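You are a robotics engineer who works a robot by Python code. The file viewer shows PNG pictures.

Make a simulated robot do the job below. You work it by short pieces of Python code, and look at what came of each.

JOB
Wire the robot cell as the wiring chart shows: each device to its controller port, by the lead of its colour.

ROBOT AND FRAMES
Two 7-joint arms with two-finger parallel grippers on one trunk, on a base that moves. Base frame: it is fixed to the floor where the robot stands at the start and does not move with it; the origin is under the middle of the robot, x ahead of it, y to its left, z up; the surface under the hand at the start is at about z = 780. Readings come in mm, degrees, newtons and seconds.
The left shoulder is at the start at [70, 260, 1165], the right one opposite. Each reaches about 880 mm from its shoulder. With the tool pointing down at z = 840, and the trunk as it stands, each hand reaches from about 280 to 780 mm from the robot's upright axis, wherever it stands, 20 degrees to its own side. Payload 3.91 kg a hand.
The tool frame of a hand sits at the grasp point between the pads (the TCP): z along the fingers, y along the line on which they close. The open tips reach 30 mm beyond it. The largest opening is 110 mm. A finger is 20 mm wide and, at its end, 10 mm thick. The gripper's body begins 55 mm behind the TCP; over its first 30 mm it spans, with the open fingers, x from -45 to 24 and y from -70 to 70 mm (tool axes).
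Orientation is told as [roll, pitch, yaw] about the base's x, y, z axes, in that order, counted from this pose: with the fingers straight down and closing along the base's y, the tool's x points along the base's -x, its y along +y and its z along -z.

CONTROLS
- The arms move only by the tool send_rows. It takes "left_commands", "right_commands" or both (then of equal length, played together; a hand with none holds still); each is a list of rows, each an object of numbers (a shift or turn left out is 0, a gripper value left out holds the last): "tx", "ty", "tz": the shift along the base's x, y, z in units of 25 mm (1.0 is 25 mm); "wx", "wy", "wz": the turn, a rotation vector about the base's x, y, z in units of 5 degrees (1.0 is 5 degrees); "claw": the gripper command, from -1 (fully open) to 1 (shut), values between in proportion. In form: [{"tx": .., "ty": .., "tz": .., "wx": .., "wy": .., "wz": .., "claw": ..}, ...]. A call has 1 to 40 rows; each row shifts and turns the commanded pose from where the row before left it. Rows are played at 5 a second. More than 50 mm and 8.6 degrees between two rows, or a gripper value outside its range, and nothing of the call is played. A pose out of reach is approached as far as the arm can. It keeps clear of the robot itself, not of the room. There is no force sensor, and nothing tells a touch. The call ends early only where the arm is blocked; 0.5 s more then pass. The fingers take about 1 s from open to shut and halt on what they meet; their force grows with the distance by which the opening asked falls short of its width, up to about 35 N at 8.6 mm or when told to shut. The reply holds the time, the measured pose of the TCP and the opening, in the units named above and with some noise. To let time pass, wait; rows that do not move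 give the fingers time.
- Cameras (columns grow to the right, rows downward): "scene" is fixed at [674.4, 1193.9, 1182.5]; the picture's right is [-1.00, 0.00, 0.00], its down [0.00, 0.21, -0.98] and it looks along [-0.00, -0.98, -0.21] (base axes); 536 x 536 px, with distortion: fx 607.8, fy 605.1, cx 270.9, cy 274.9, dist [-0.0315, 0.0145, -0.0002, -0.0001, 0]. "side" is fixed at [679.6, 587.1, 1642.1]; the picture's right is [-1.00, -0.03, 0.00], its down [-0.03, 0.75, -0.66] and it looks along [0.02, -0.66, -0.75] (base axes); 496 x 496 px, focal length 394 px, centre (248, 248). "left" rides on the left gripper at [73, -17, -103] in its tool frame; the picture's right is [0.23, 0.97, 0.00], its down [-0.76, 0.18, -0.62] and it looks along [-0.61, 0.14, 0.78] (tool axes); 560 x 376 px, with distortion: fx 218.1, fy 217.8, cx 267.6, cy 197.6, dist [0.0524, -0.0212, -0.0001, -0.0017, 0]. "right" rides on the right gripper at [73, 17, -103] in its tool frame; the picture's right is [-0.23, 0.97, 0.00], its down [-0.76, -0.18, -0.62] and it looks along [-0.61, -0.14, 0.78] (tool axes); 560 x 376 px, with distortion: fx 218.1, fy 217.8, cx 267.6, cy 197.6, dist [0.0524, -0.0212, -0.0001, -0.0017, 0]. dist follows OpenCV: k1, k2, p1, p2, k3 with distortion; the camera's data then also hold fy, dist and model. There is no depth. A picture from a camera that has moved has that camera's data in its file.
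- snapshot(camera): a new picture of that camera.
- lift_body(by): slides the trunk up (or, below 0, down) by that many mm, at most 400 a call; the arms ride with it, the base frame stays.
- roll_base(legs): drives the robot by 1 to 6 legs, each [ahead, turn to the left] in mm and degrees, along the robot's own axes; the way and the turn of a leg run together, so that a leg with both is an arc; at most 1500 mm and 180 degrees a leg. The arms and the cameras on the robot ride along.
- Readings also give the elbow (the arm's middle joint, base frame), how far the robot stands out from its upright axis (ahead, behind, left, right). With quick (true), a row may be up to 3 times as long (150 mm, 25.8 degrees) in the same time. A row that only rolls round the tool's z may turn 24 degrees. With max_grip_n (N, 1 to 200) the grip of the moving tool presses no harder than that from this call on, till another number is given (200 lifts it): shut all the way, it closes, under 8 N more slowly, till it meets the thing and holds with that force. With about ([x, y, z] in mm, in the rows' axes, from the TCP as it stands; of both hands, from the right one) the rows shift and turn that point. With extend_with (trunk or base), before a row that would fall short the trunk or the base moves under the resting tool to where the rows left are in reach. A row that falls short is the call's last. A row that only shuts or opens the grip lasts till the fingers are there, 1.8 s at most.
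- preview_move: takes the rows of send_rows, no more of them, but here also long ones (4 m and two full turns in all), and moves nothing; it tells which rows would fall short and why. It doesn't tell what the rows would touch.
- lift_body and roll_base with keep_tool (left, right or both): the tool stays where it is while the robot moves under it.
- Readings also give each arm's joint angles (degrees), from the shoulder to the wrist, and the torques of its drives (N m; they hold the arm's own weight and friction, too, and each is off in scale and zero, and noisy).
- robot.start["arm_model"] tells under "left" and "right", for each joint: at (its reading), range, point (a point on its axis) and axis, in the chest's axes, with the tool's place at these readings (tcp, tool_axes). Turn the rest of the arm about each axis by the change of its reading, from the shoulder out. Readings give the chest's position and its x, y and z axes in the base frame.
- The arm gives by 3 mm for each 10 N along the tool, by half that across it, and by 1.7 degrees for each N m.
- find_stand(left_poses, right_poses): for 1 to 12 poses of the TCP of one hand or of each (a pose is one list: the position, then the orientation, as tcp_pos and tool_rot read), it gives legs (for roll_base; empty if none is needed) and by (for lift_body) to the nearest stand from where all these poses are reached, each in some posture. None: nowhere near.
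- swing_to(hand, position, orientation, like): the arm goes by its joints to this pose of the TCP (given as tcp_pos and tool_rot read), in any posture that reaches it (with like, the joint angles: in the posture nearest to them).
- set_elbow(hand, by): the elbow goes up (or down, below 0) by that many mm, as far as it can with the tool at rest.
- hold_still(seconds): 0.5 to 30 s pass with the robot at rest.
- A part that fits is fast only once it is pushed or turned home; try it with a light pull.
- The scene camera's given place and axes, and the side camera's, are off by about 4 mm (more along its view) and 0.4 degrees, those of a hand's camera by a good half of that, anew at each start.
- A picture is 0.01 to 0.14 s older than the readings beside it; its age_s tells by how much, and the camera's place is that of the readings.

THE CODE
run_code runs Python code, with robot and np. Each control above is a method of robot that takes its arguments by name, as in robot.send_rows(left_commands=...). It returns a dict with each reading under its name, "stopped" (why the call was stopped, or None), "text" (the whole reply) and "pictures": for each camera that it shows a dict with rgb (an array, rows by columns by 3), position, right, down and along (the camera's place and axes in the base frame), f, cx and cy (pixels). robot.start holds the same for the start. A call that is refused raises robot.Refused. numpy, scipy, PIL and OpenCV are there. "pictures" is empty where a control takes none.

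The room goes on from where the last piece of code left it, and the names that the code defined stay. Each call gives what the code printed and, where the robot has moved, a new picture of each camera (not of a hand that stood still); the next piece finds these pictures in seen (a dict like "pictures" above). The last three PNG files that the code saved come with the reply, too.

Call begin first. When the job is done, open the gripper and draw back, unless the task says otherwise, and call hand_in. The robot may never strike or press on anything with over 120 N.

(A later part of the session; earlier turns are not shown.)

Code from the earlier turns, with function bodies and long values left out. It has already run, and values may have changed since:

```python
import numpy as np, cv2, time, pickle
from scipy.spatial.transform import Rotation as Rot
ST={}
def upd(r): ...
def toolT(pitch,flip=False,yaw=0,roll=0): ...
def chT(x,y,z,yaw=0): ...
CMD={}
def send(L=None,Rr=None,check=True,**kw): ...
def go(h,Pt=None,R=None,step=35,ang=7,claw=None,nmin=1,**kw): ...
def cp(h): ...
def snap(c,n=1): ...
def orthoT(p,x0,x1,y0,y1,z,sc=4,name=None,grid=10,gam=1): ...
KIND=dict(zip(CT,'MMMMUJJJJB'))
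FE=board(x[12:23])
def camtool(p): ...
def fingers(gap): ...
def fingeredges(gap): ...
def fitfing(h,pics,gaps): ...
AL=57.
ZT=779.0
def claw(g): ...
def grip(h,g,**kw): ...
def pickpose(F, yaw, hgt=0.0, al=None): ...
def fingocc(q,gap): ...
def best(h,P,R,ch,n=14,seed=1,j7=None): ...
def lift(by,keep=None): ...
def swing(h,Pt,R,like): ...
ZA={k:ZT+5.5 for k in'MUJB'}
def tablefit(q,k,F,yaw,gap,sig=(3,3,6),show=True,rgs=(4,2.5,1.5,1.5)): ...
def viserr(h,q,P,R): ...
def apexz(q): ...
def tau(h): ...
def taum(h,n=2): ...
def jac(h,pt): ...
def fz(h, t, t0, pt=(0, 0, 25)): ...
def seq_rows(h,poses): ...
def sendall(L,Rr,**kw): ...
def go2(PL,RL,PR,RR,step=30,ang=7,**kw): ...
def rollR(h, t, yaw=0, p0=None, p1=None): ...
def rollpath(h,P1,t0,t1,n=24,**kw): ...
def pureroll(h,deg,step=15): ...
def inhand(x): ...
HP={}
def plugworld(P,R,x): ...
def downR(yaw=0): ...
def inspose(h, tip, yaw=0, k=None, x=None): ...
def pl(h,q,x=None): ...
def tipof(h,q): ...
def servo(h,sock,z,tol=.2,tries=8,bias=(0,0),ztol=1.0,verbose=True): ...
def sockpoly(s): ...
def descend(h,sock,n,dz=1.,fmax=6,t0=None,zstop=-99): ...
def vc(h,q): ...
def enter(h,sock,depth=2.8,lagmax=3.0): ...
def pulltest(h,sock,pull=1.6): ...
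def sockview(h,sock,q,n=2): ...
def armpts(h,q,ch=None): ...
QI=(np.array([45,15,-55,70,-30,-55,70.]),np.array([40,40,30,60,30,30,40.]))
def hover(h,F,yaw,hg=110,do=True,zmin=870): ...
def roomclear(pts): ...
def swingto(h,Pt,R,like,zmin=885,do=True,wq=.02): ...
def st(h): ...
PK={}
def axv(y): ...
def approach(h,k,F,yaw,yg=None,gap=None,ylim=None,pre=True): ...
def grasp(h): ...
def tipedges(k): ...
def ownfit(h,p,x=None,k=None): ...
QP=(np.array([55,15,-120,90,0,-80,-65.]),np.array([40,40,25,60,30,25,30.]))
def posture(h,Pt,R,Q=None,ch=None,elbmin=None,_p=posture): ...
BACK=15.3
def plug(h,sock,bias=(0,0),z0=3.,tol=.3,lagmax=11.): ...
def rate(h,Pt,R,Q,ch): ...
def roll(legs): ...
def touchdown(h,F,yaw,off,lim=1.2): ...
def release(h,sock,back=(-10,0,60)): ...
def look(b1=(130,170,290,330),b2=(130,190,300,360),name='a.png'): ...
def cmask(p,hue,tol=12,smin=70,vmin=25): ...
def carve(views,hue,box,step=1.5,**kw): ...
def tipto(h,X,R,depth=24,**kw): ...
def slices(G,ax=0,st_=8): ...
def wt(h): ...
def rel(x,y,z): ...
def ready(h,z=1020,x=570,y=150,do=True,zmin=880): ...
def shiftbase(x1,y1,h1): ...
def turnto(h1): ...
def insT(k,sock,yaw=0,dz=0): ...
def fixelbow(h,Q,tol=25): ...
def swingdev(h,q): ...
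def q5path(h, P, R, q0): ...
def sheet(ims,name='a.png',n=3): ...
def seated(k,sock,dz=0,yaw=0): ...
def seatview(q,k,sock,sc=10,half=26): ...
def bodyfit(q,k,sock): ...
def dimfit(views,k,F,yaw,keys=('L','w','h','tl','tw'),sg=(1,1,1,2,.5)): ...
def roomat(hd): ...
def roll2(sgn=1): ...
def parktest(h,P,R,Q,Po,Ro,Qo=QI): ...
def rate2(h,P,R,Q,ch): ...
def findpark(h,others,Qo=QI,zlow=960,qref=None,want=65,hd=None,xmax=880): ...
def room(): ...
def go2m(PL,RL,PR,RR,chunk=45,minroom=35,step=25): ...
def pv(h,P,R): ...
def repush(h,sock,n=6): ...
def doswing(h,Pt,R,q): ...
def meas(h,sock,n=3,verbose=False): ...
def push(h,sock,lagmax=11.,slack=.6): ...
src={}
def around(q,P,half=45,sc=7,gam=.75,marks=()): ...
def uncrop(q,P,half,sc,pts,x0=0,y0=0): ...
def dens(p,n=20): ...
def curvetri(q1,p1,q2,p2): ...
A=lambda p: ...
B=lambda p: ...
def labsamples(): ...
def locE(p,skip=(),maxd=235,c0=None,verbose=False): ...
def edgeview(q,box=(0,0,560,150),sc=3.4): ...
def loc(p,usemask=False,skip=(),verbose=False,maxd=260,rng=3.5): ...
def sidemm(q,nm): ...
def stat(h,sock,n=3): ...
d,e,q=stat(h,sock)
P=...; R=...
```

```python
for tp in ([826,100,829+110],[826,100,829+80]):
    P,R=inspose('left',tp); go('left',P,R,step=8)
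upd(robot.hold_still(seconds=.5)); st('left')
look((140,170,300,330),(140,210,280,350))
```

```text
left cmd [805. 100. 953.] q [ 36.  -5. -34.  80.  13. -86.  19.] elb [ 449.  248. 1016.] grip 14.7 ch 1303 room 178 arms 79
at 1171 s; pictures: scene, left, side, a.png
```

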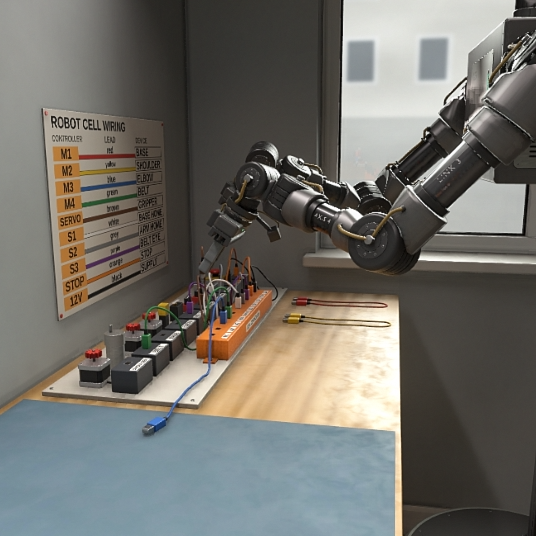

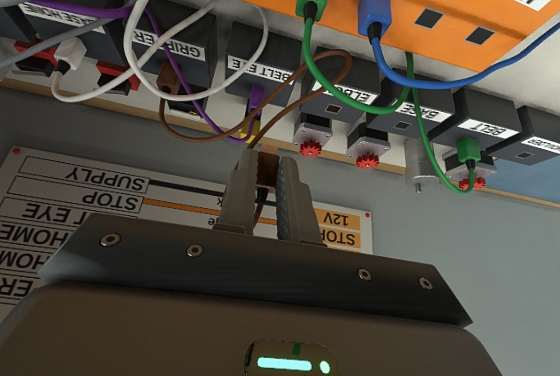

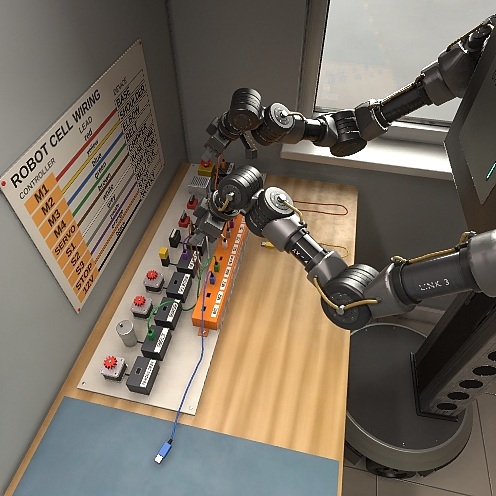

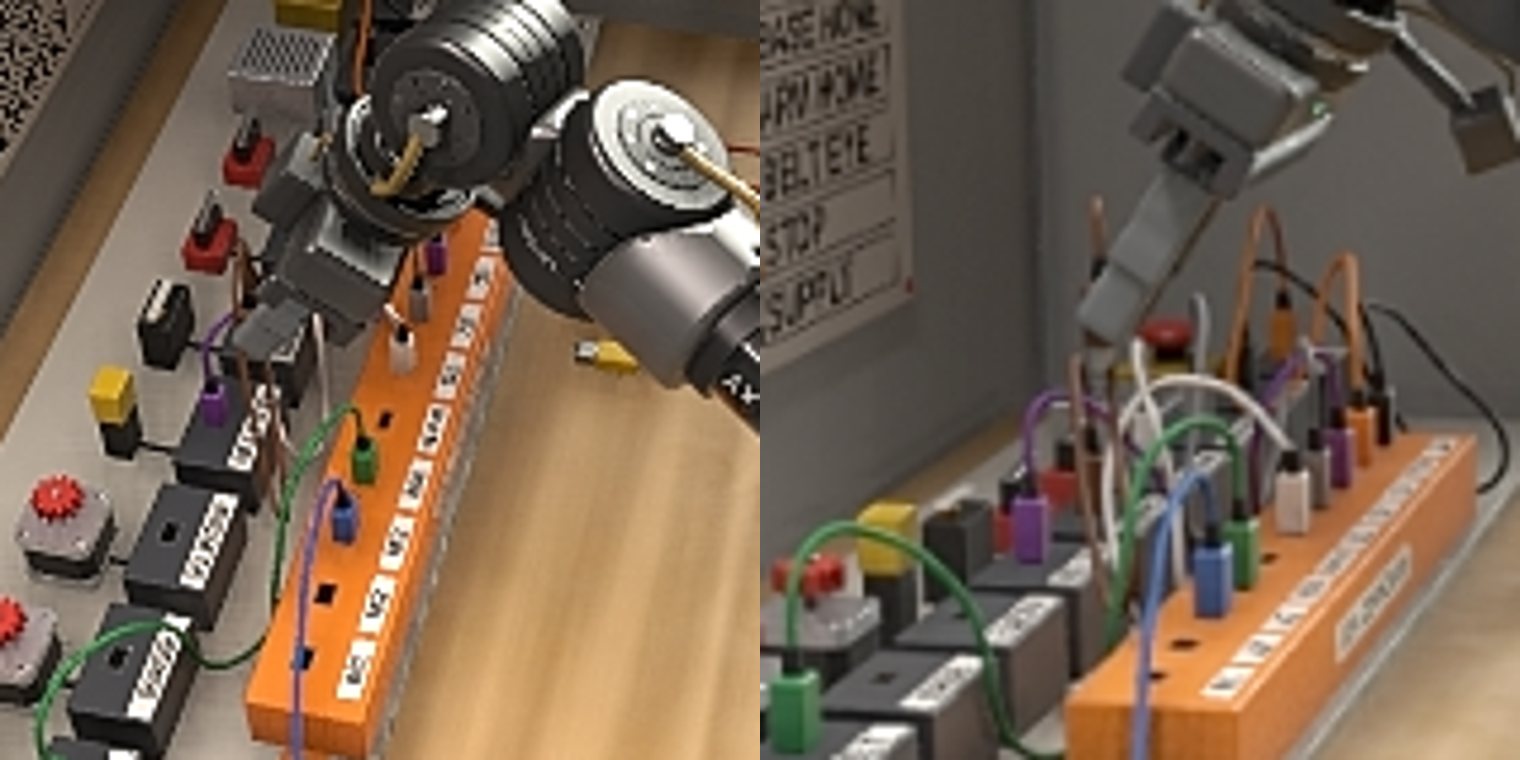

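```python
for tp in ([815,78,829+62],[790,68,829+50],[769,64,829+42]):
    P,R=inspose('left',tp); go('left',P,R,step=8)
upd(robot.hold_still(seconds=.5)); st('left')
d,rot,q=meas('left','SERVO'); print(d,rot,q['ng']); q2=locE(snap('left',3),verbose=True); print(tipof('left',q2)[0]-FE['SERVO'])
x,r,im=ownfit('left',q); print(x,r,HP['left']['x']); sheet([im,sockview('left','SERVO',q)],'b.png')
look((140,170,300,330),(140,210,280,350))
```

```text
left cmd [748.  64. 915.] q [ 32.  -3. -47.  86.  18. -86.  26.] elb [421. 260. 993.] grip 14.7 ch 1303 room 235 arms 91
[-1.5  -1.04 43.26] [-0.08  0.35 -0.05] 8
locE [ 0.43  0.2  -0.27 -0.01 -0.   -0.01  0.1 ] {np.str_('L_M1'): 5, np.str_('L_M2'): 48, np.str_('L_M3'): 52, np.str_('L_M4'): 49, np.str_('L_S1'): 55, np.str_('L_S2'): 53, np.str_('L_S3'): 36, np.str_('L_SERVO'): 48, np.str_('L_cSTOP'): 13} ['M1', 'M2', 'SERVO'] rms 0.09 inl 1.00
[-1.55 -0.97 43.3 ]
[15.18  3.35 -0.28  0.    0.    0.  ] [-0.5   0.26  0.52 -0.31] [15.41  3.35 -0.4   0.    0.    0.  ]
at 1175 s; pictures: scene, left, side, b.png, a.png
```

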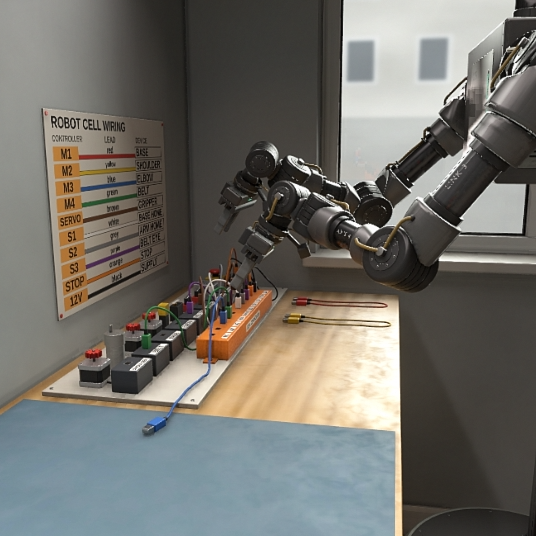

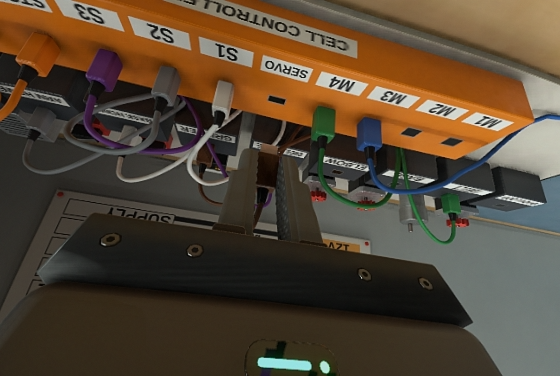

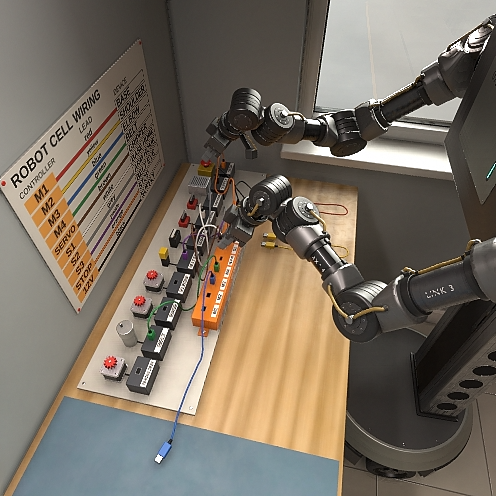

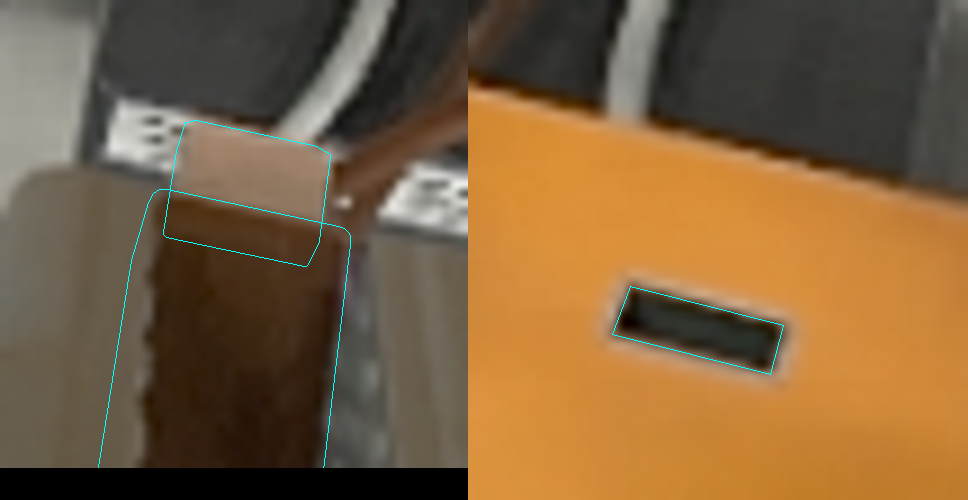

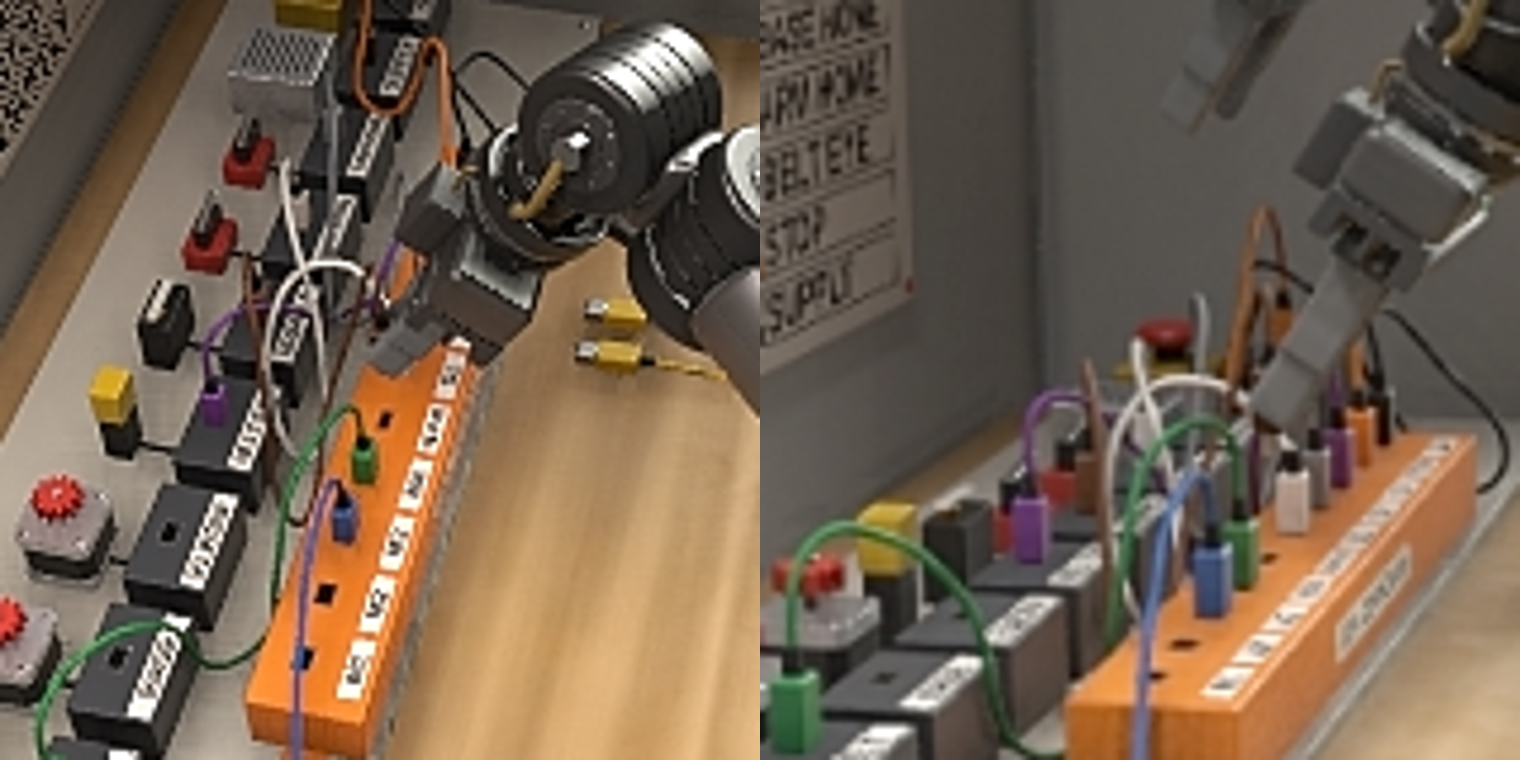

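```python
code='''
def plug(h,sock,bias=(0,0),z0=3.,tol=.3,lagmax=11.):
    servo(h,sock,10,tol=1.,ztol=3,tries=3,bias=bias,verbose=False)
    d,q=servo(h,sock,z0,tol=tol,bias=bias,tries=7); ims=[sockview(h,sock,q)]
    if np.abs(d[:2]-bias).max()>.7: print('not lined up'); sheet(ims); return False
    ok,d,q=enter(h,sock,depth=1.7 if HP[h]['k']=='U' else 2.8); ims.append(sockview(h,sock,q))
    if ok:
        ok,d,q,lag=push(h,sock,lagmax); ims.append(sockview(h,sock,q,1))
        if ok: ok,q=pulltest(h,sock)
        else: go(h,cp(h)+[0,0,max(0,lag-1)],step=3,check=False)
    else: go(h,cp(h)+[0,0,2],check=False)
    print(sock,'seated' if ok else 'NOT seated',ST[h+'_finger_gap']); sheet(ims); return ok
'''
open('lib39.py','w').write(code); exec(code)
HP['left']['x'][0]=15.3; HP['left']['x'][2]=-.33
servo('left','SERVO',22,tol=1,ztol=3,tries=2)
ok=plug('left','SERVO'); st('left')
```

```text
servo [-1.5  -1.1  43.37] [-0.08  0.35 -0.05] 8
 servo [ 0.67 -0.93 21.55] [-0.11  0.21 -0.07] 10
 servo [ 0.28 -0.08 10.06] [-0.11  0.27 -0.07] 10
 servo [-0.4  -0.    3.49] [-0.1   0.21 -0.07] 10
 servo [-0.46  0.24  3.36] [-0.11  0.22 -0.07] 10
 servo [0.58 0.39 2.99] [-0.11  0.36 -0.06] 10
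 servo [-0.1  -0.11  2.75] [-0.01 -0.16 -0.08] 10
 enter (0.2 0.1 2.9|1.2) (-0.7 -0.3 0.8|0.0) (-0.7 -0.3 0.7|1.0) (0.2 -0.3 -0.2|1.0) (0.1 -0.4 -0.9|1.3) (0.3 -0.0 -1.8|1.4)
 push (0.2 -0.1 -2.3|2.3 n9) (0.3 -0.2 -2.7|3.4 n9) (0.2 -0.3 -3.6|4.0 n9) (0.3 -0.4 -4.3|4.8 n9) (0.3 -0.4 -4.7|5.9 n9) (0.3 -0.4 -7.7|4.4 n9) (0.3 -0.4 -8.5|5.2 n9) (0.3 -0.4 -9.0|6.1 n9) (0.4 -0.4 -9.1|7.5 n9)
 pull: depth 9.09 9.09 9.11  force 1.9 [ 0.21 -0.35 -9.11]
SERVO seated 14.7
left cmd [748.  65. 863.] q [ 29.  -3. -47.  79.  18. -76.  26.] elb [406. 254. 984.] grip 14.7 ch 1304 room 233 arms 117
at 1186 s; pictures: scene, left, side, a.png
```

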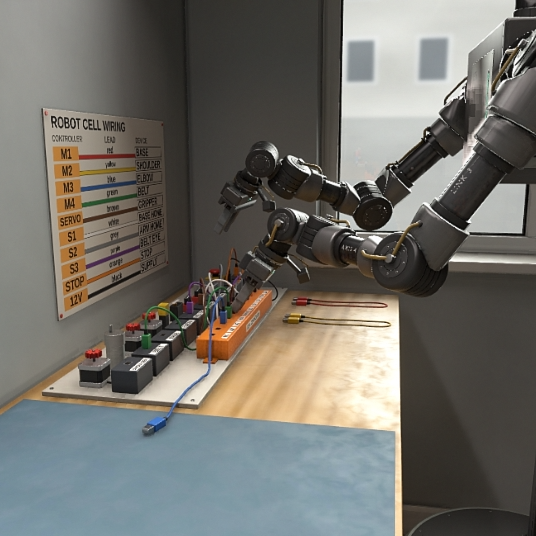

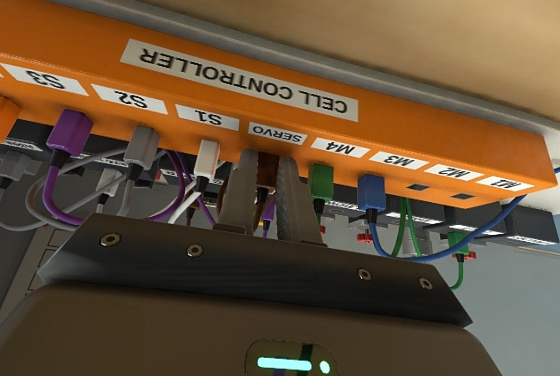

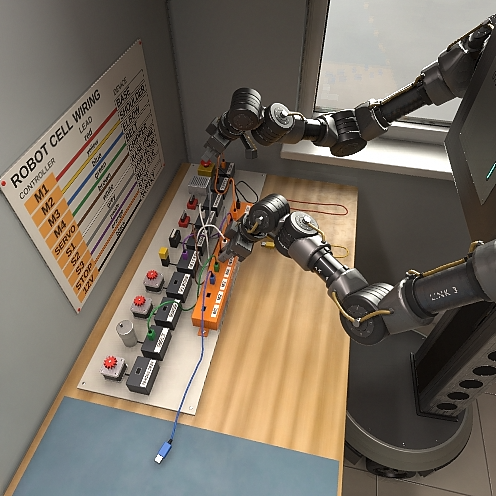

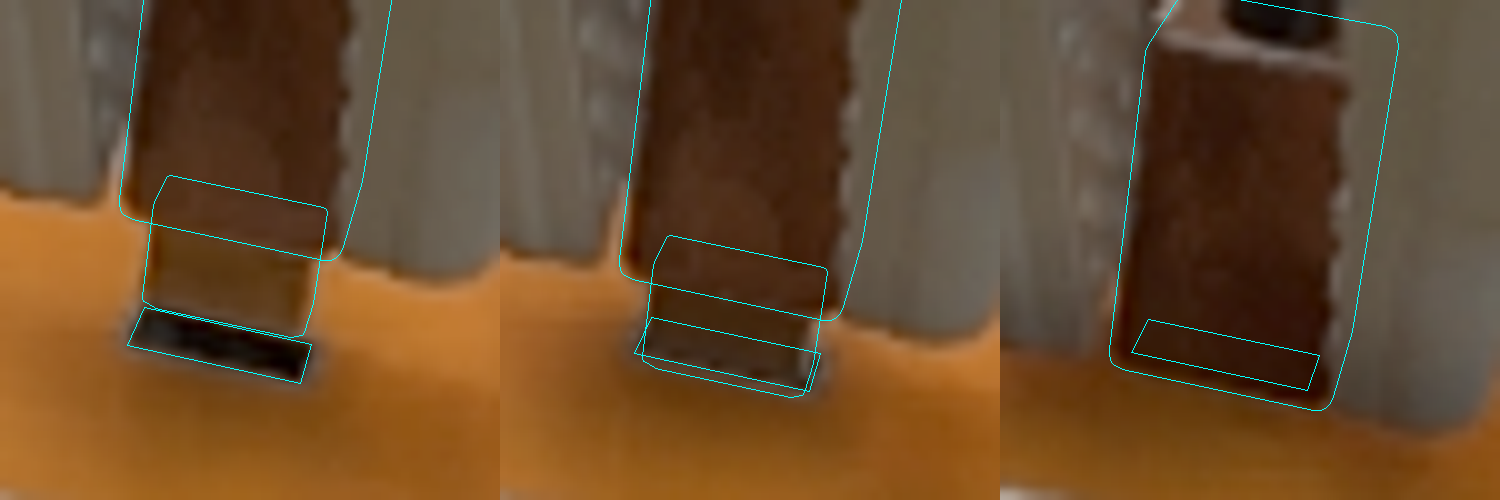

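```python
release('left','SERVO',back=(-30,0,25)); q=loc(snap('left',4)); print(q['ng'])
sheet([seatview(q,k,s) for k,s in (('U','SERVO'),('M','M4'),('M','M3'),('J','S1'),('J','S2'),('J','S3'))],'b.png')
go('left',cp('left')+[-20,0,90],step=20); st('left')
look((140,170,300,330),(140,210,280,350))
print(KIND)
```

```text
9
left cmd [689.  65. 996.] q [  37.    3.  -56.  106.   22. -105.   32.] elb [ 444.  293. 1010.] grip 23.9 ch 1304 room 292 arms 68
{'M1': 'M', 'M2': 'M', 'M3': 'M', 'M4': 'M', 'SERVO': 'U', 'S1': 'J', 'S2': 'J', 'S3': 'J', 'cSTOP': 'J', '12V': 'B', 'SHOULDER': 'M', 'BELT': 'M', 'BASE': 'M', 'ELBOW': 'M', 'BELTEYE': 'J', 'GRIPPER': 'U', 'BASEHOME': 'J', 'ARMHOME': 'J', 'SUPPLY': 'B', 'dSTOP': 'J'}
at 1191 s; pictures: scene, left, side, b.png, a.png
```

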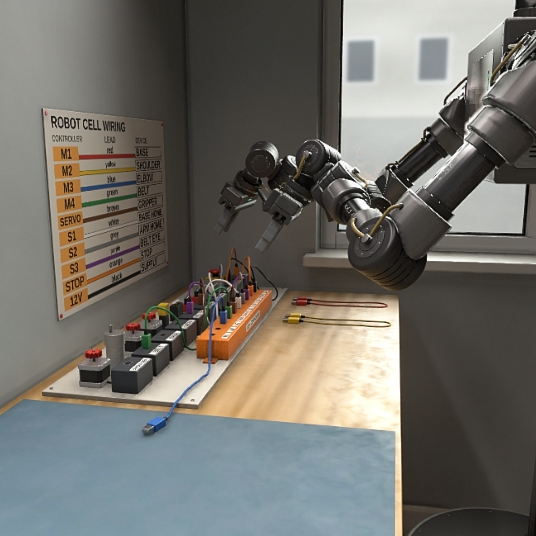

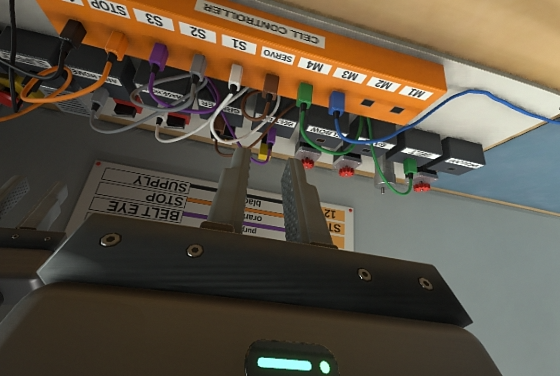

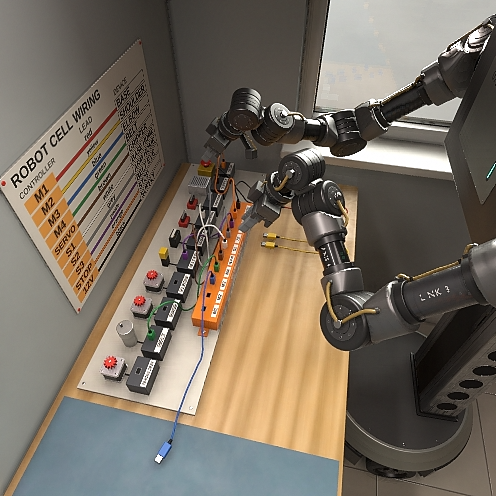

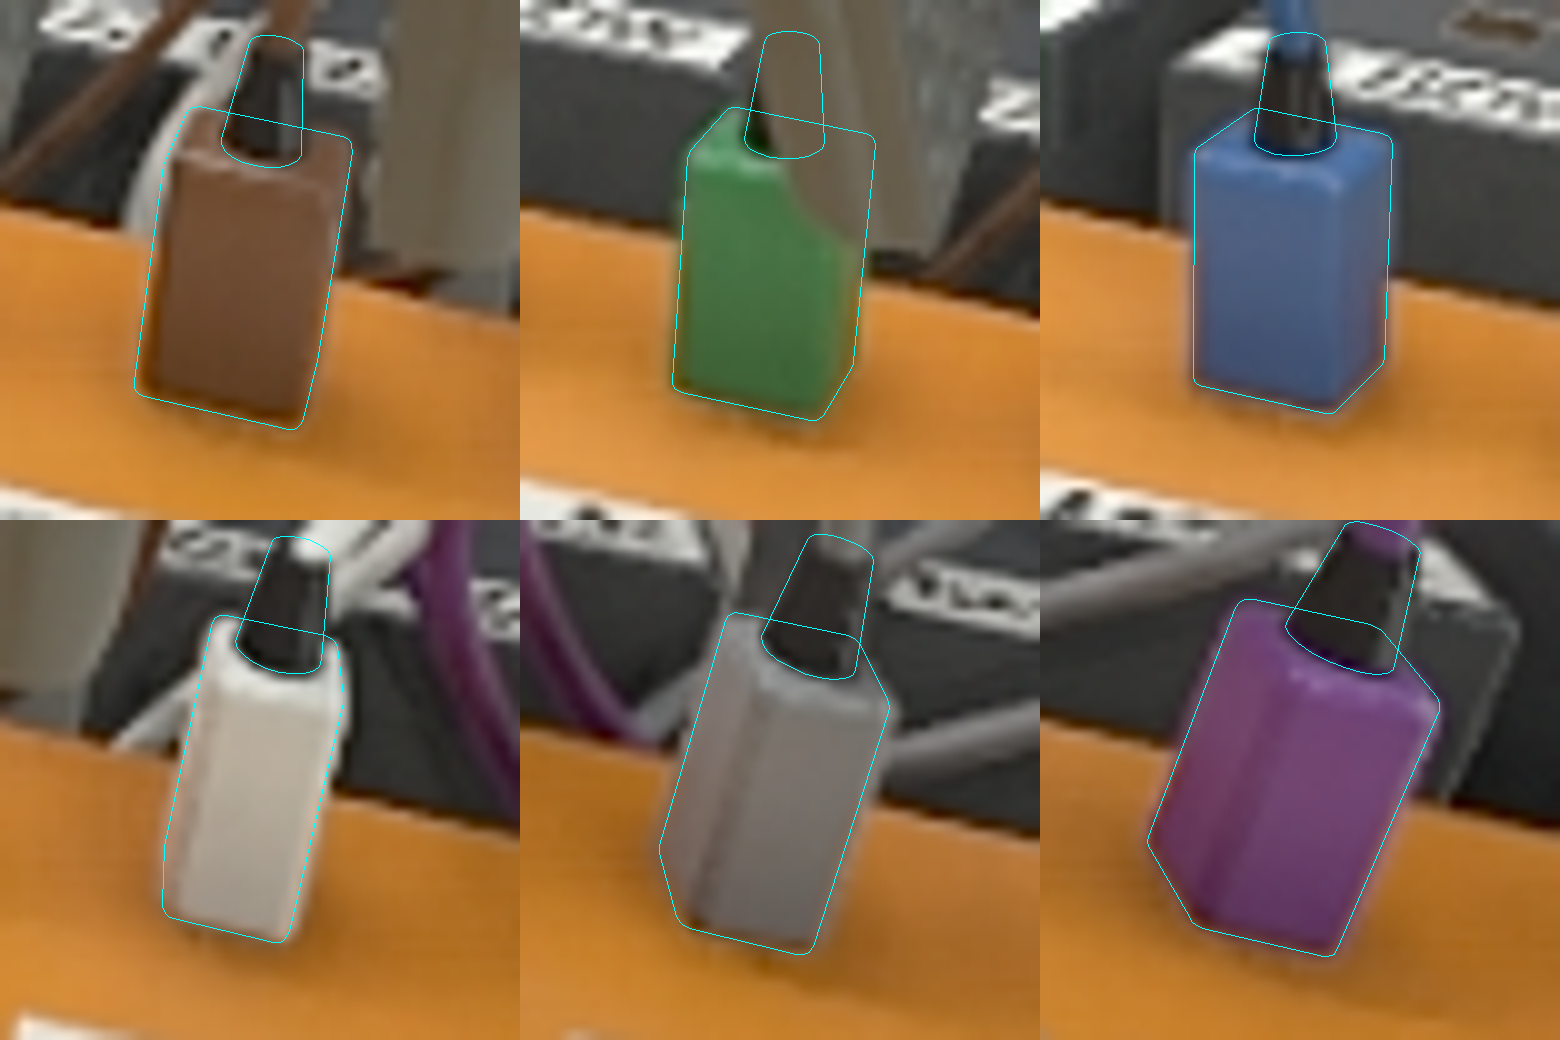

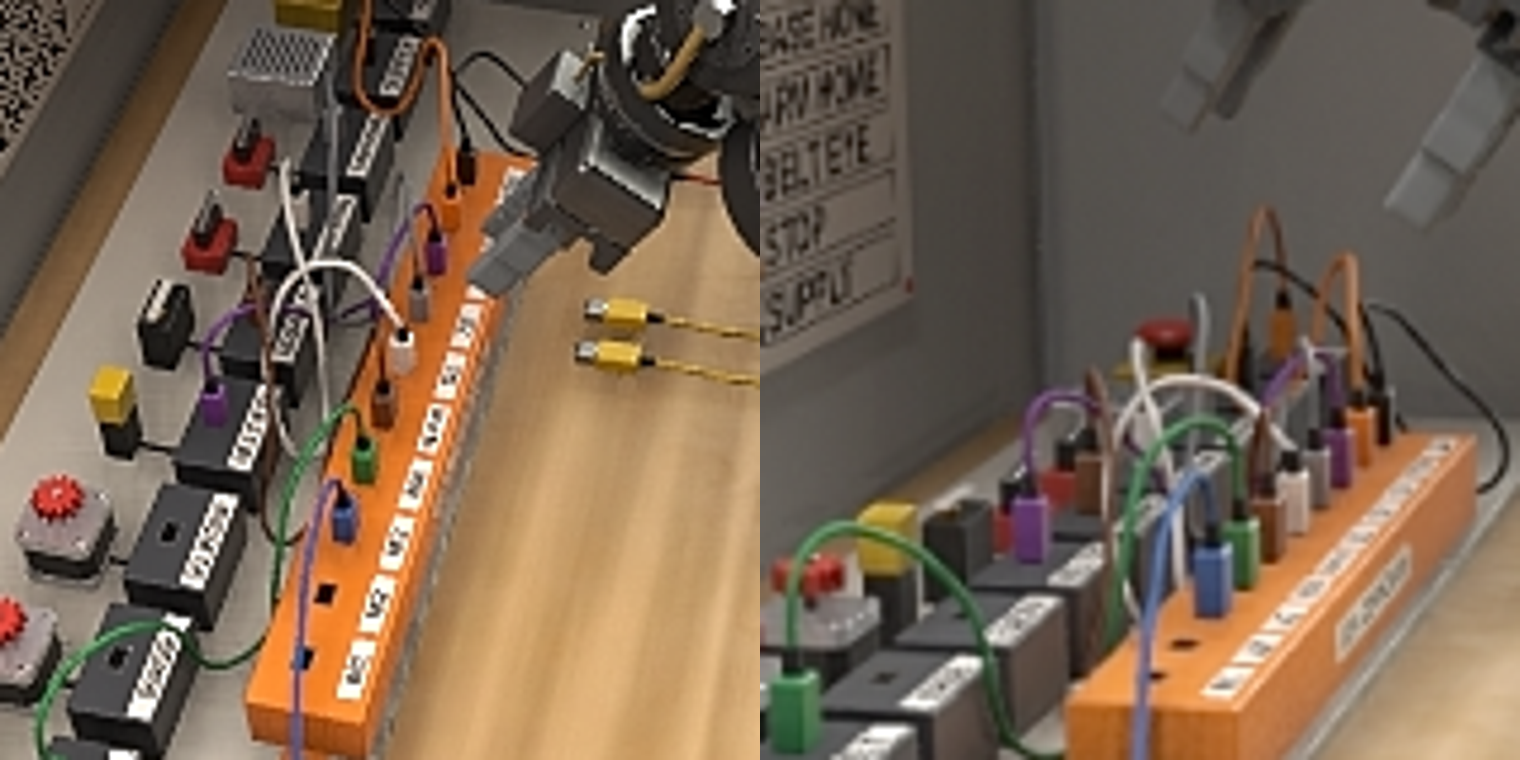

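```python
print('blue pick')
for y0 in (20,130):
  for hd in (10,25,40):
    for z in (1345,1290):
        ch=chT(150,y0,z,hd); print(y0,hd,z,[rate2('left',*pickpose([762,550],yw,2),QP,ch) for yw in (45,62)])
print('plug')
for y0,hd in ((20,8),(20,15),(20,22),(130,0),(130,8),(130,15)):
    ch=chT(150,y0,1303,hd); print(y0,hd,[(s,rate2(h,*insT('M',s),QI,ch)) for h,s in (('left','BASE'),('right','M1'),('left','SHOULDER'),('right','M2'),('left','ELBOW'),('right','ELBOW'))])
```

```text
blue pick
20 10 1345 ['l m42 r245', 'l m38 r215']
20 10 1290 ['l m46 r245', 'l m41 r215']
20 25 1345 ['l m9 r245', 'l m8 r238 ERR25']
20 25 1290 ['l m34 r245', 'l m14 r215']
20 40 1345 ['l m8 r282 ERR52', 'l m6 r284 ERR74']
20 40 1290 ['l m7 r262 ERR23', 'l m4 r262 ERR48']
130 10 1345 ['l m44 r245', 'l m34 r215']
130 10 1290 ['l m39 r245', 'l m30 r215']
130 25 1345 ['l m19 r245', 'l m7 r232 ERR19']
130 25 1290 ['l m27 r245', 'l m13 r215']
130 40 1345 ['l m1 r270 ERR37', 'l m1 r276 ERR64']
130 40 1290 ['l m1 r252 ERR10', 'l m1 r255 ERR41']
plug
20 8 [('BASE', 'l m34 r144'), ('M1', 'r m5 r236'), ('SHOULDER', 'l m39 r144'), ('M2', 'r m12 r236'), ('ELBOW', 'l m26 r144'), ('ELBOW', 'r m8 r144')]
20 15 [('BASE', 'l m23 r144'), ('M1', 'r m15 r236'), ('SHOULDER', 'l m35 r144'), ('M2', 'r m20 r236'), ('ELBOW', 'l m15 r144'), ('ELBOW', 'r m20 r144')]
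20 22 [('BASE', 'l m10 r144'), ('M1', 'r m23 r236'), ('SHOULDER', 'l m14 r144'), ('M2', 'r m26 r236'), ('ELBOW', 'l m1 r145 ERR1'), ('ELBOW', 'r m29 r144')]
130 0 [('BASE', 'l m33 r144'), ('M1', 'r m14 r236'), ('SHOULDER', 'l m36 r144'), ('M2', 'r m19 r236'), ('ELBOW', 'l m24 r144'), ('ELBOW', 'r m15 r144')]
130 8 [('BASE', 'l m22 r144'), ('M1', 'r m22 r236'), ('SHOULDER', 'l m38 r144'), ('M2', 'r m26 r236'), ('ELBOW', 'l m12 r144'), ('ELBOW', 'r m25 r144')]
130 15 [('BASE', 'l m12 r144'), ('M1', 'r m28 r236'), ('SHOULDER', 'l m28 r144'), ('M2', 'r m27 r236'), ('ELBOW', 'l m1 r147 ERR6'), ('ELBOW', 'r m33 r144')]
at 1191 s; pictures: none, as the robot has not moved
```

```python
go('left',cp('left')+[-10,130,40],step=25); st('left')
turnto(9)
print(hover('left',[762,550],55,110,do=False,zmin=845)); st('left'); st('right')
```

```text
left cmd [ 679.  195. 1036.] q [  31.   12.  -39.  120.   25. -112.   14.] elb [413. 355. 994.] grip 23.9 ch 1304 room 301 arms 191
base [145.9  18.4   9.3] None
[145.9  18.4   9.3]
swing left [ 49.  37. -70.  81. -12. -82. -70.] ikerr 0.0 low 882 overboard 882 gap 190 room 223
False
left cmd [ 662.  250. 1037.] q [  31.   12.  -39.  120.   25. -112.   14.] elb [377. 381. 994.] grip 23.9 ch 1303 room 323 arms 190
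right cmd [ 864.  -93. 1001.] q [ 41.  10. -32.  86.  20. -94.  22.] elb [ 528. -231. 1037.] grip 23.8 ch 1303 room 119 arms 190
at 1194 s; pictures: scene, right, left, side
```

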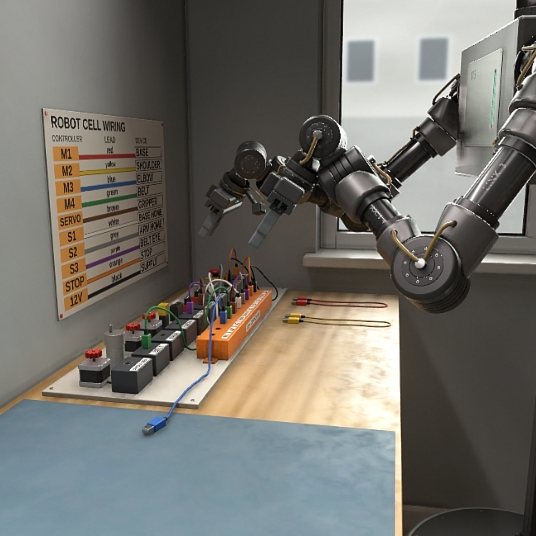

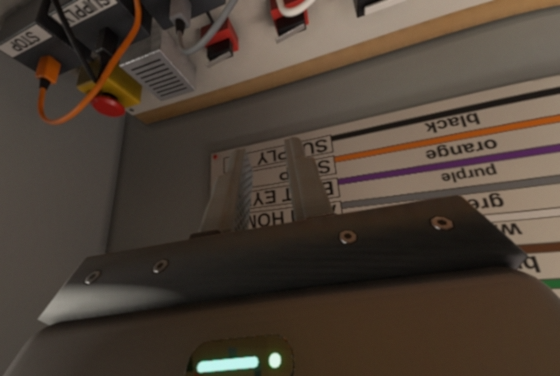

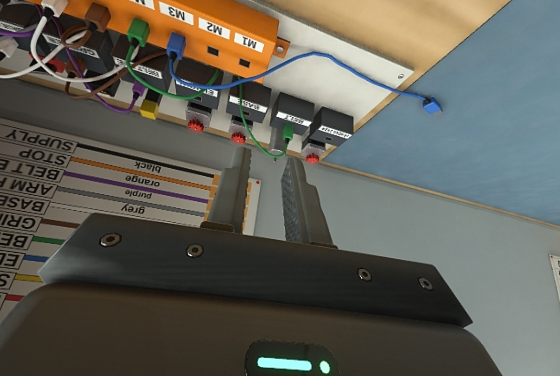

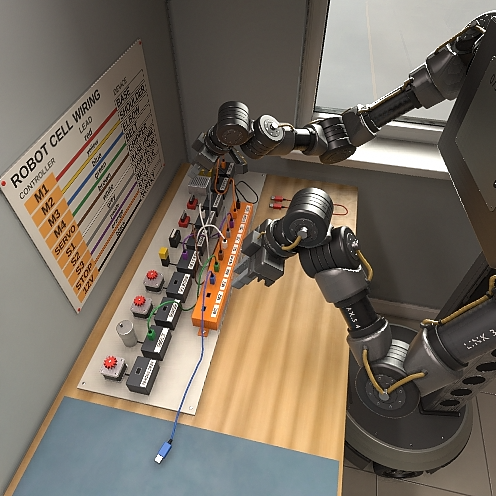

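```python
hover('left',[762,550],58,140,zmin=845); st('left')
P,R=pickpose([762,550],60,70); go('left',P,R,step=20,claw=claw(30)); upd(robot.hold_still(seconds=.5)); st('left')
q=loc(snap('left',4)); print(q['ng'],q['feat'])
x,e,im=tablefit(q,'M',(762,550),62,ST['left_finger_gap'],sig=(6,6,10),rgs=(8,6,4,2.5,1.5,1.5)); print(x,e)
sheet([im,np.array(orthoT(q,700,810,450,600,788,sc=5,name=None,gam=.8))])
print(src['touchdown'][1],ZT,ZA,BACK,AL)
```

```text
swing left [ 48.  36. -64.  84.  -4. -87. -81.] ikerr 0.0 low 912 overboard 912 gap 190 room 221
refused, in parts
Traceback (most recent call last):
  File "code264", line 1, in <module>
    hover('left',[762,550],58,140,zmin=845); st('left')
    ~~~~~^^^^^^^^^^^^^^^^^^^^^^^^^^^^^^^^^^
  File "code27", line 13, in doswing
    r=upd(robot.swing_to(hand=h,position=W(Pt).tolist(),orientation=R2rpy(R).tolist(),like=list(map(float,q))))
          ~~~~~~~~~~~~~~^^^^^^^^^^^^^^^^^^^^^^^^^^^^^^^^^^^^^^^^^^^^^^^^^^^^^^^^^^^^^^^^^^^^^^^^^^^^^^^^^^^^^^
Refused: it found no way there; nothing moved
at 1194 s; pictures: scene, side
```

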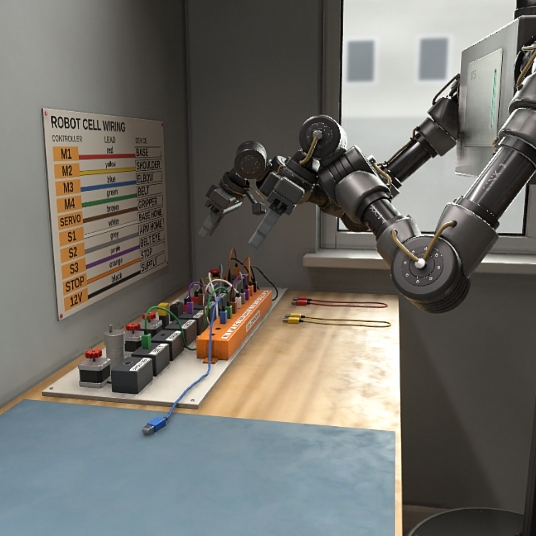

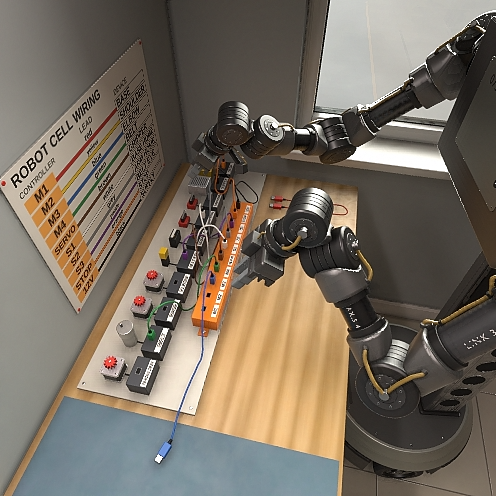

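```python
go('left',[720,330,1030],toolT(42,False,20),step=25); st('left')
for k in range(2):
    upd(robot.send_rows(left_commands=pureroll('left',90))) if False else send(pureroll('left',90),None); st('left')
print(np.round(np.degrees(Rot.from_matrix(CMD['left'][1]@toolT(42,True,20).T).as_rotvec()),1))
```

```text
left cmd [ 720.  330. 1030.] q [ 33.  18. -37. 111.  25. -98.  23.] elb [ 377.  423. 1012.] grip 23.9 ch 1304 room 263 arms 244
left cmd [ 720.  330. 1030.] q [ 29.  12. -24. 111.  -5. -98. -52.] elb [369. 391. 992.] grip 23.9 ch 1303 room 261 arms 269
left cmd [ 720.  330. 1030.] q [  28.    5.  -11.  110.  -32.  -99. -129.] elb [372. 352. 984.] grip 23.9 ch 1303 room 261 arms 242
[-0.  0.  0.]
at 1198 s; pictures: scene, left, side
```

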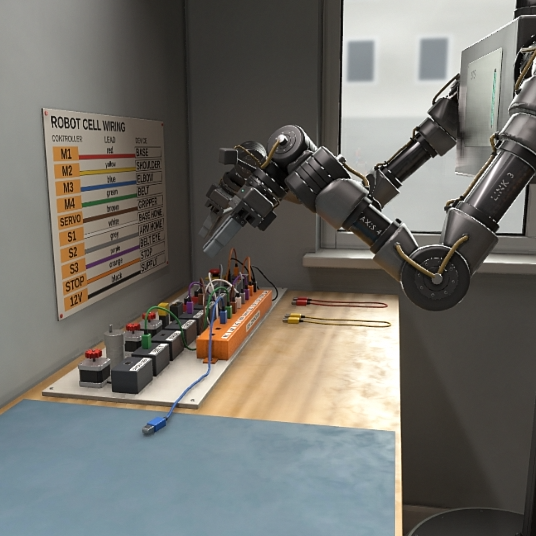

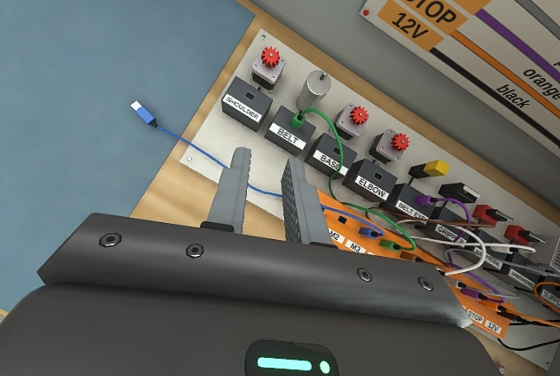

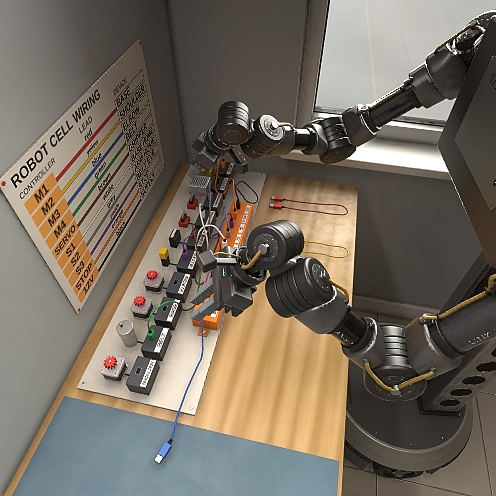

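```python
P,R=pickpose([762,550],58,140); print(pv('left',P,R)); go('left',P,R,step=25); st('left')
P,R=pickpose([762,550],60,70); go('left',P,R,step=20,claw=claw(30)); upd(robot.hold_still(seconds=.5)); st('left')
q=loc(snap('left',4)); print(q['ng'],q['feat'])
x,e,im=tablefit(q,'M',(762,550),62,ST['left_finger_gap'],sig=(6,6,10),rgs=(8,6,4,2.5,1.5,1.5)); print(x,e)
sheet([im,np.array(orthoT(q,700,810,450,600,788,sc=5,name=None,gam=.8))])
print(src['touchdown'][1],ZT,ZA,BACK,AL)
```

```text
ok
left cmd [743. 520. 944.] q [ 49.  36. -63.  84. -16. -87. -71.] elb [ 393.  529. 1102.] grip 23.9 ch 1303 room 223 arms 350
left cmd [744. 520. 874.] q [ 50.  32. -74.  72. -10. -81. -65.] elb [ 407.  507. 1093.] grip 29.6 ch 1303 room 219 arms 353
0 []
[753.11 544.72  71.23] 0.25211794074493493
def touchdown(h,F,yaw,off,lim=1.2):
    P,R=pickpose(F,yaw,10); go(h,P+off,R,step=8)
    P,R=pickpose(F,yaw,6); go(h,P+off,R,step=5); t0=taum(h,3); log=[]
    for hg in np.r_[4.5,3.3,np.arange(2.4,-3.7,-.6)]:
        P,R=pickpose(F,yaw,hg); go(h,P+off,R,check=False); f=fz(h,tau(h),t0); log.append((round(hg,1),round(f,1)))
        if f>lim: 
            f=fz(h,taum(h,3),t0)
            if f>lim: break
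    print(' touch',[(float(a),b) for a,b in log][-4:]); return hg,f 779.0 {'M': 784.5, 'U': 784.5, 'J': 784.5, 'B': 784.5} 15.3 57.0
at 1203 s; pictures: scene, left, side, a.png
```

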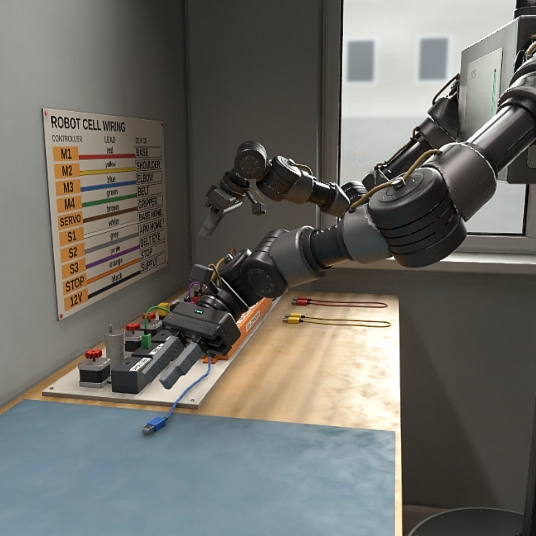

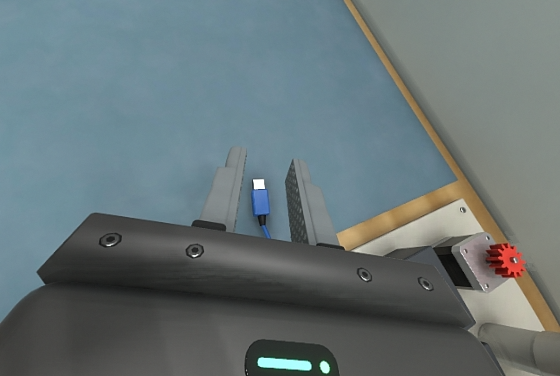

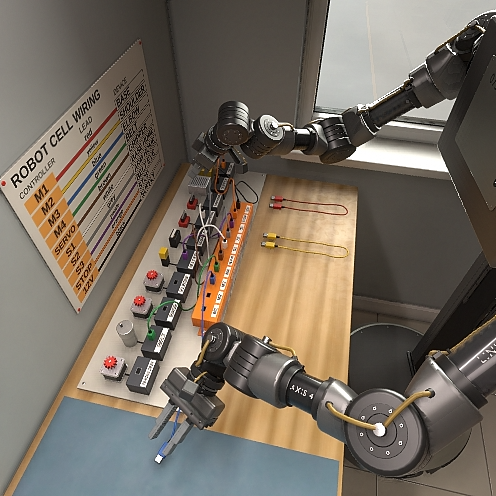

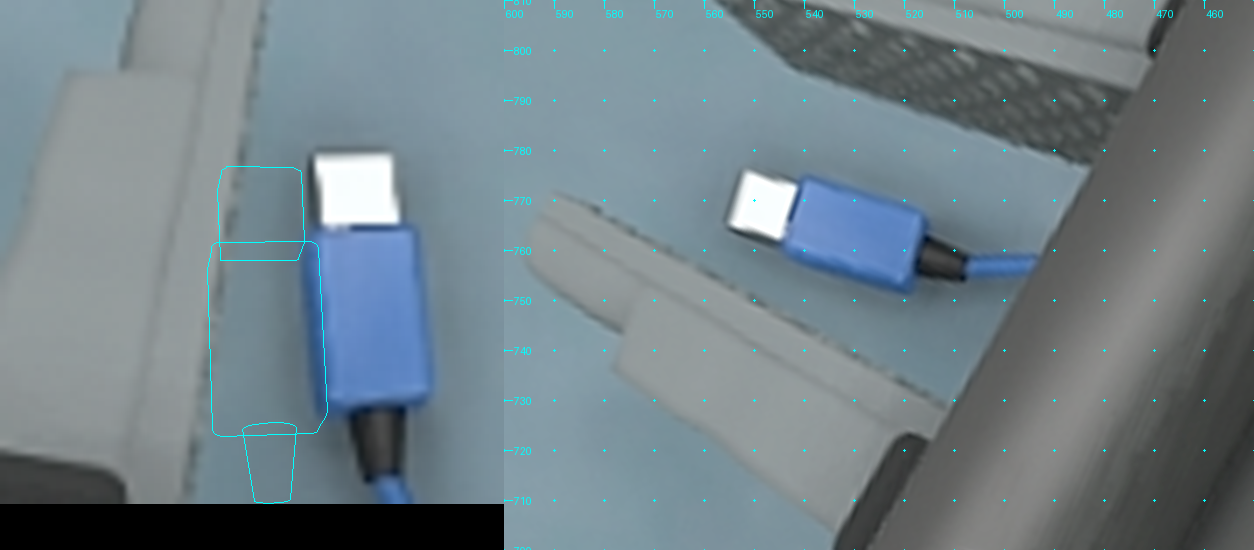

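```python
x,e,im=tablefit(q,'M',(767,543),73,ST['left_finger_gap']); print(x,e)
P,R=pickpose(x[:2],68,2); qq,ee,el=posture('left',P,R); print(qq.round(),ee,armpts('left',qq).round())
ims=[im]
P,R=pickpose(x[:2],68,45); go('left',P,R,step=15); st('left')
ims+=approach('left','M',x[:2],x[2],ylim=(0,69),pre=False); sheet(ims); print(PK['left'])
```

```text
[768.63 542.34  71.83] 0.6200055452100349
[ 50.  20. -78.  47.  -9. -74. -58.] 0.000356290821842192 [[ 441.  434. 1072.]
 [ 540.  412. 1013.]
 [ 638.  389.  954.]
 [ 696.  362.  909.]
 [ 713.  405.  879.]
 [ 765.  533.  789.]
 [ 738.  467.  923.]
 [ 779.  422.  841.]
 [ 677.  463.  841.]]
left cmd [756. 510. 849.] q [ 50.  24. -74.  59.  -8. -82. -63.] elb [ 430.  461. 1079.] grip 29.6 ch 1303 room 197 arms 329
 fit 20 [765.11 544.04  73.86] 0.43 ng 0 viserr [ 0.49  5.47 -2.57]
left cmd [757. 509. 824.] q [ 50.  21. -76.  52.  -7. -78. -62.] elb [ 437.  443. 1074.] grip 25.5 ch 1304 room 194 arms 334
{'k': 'M', 'Fg': array([766.15, 543.69]), 'y': 69.0, 'off': array([0.34, 3.83, 0.  ]), 'F': array([765.11, 544.04]), 'yaw': np.float64(73.86296937832047)}
at 1205 s; pictures: scene, left, side, a.png
```

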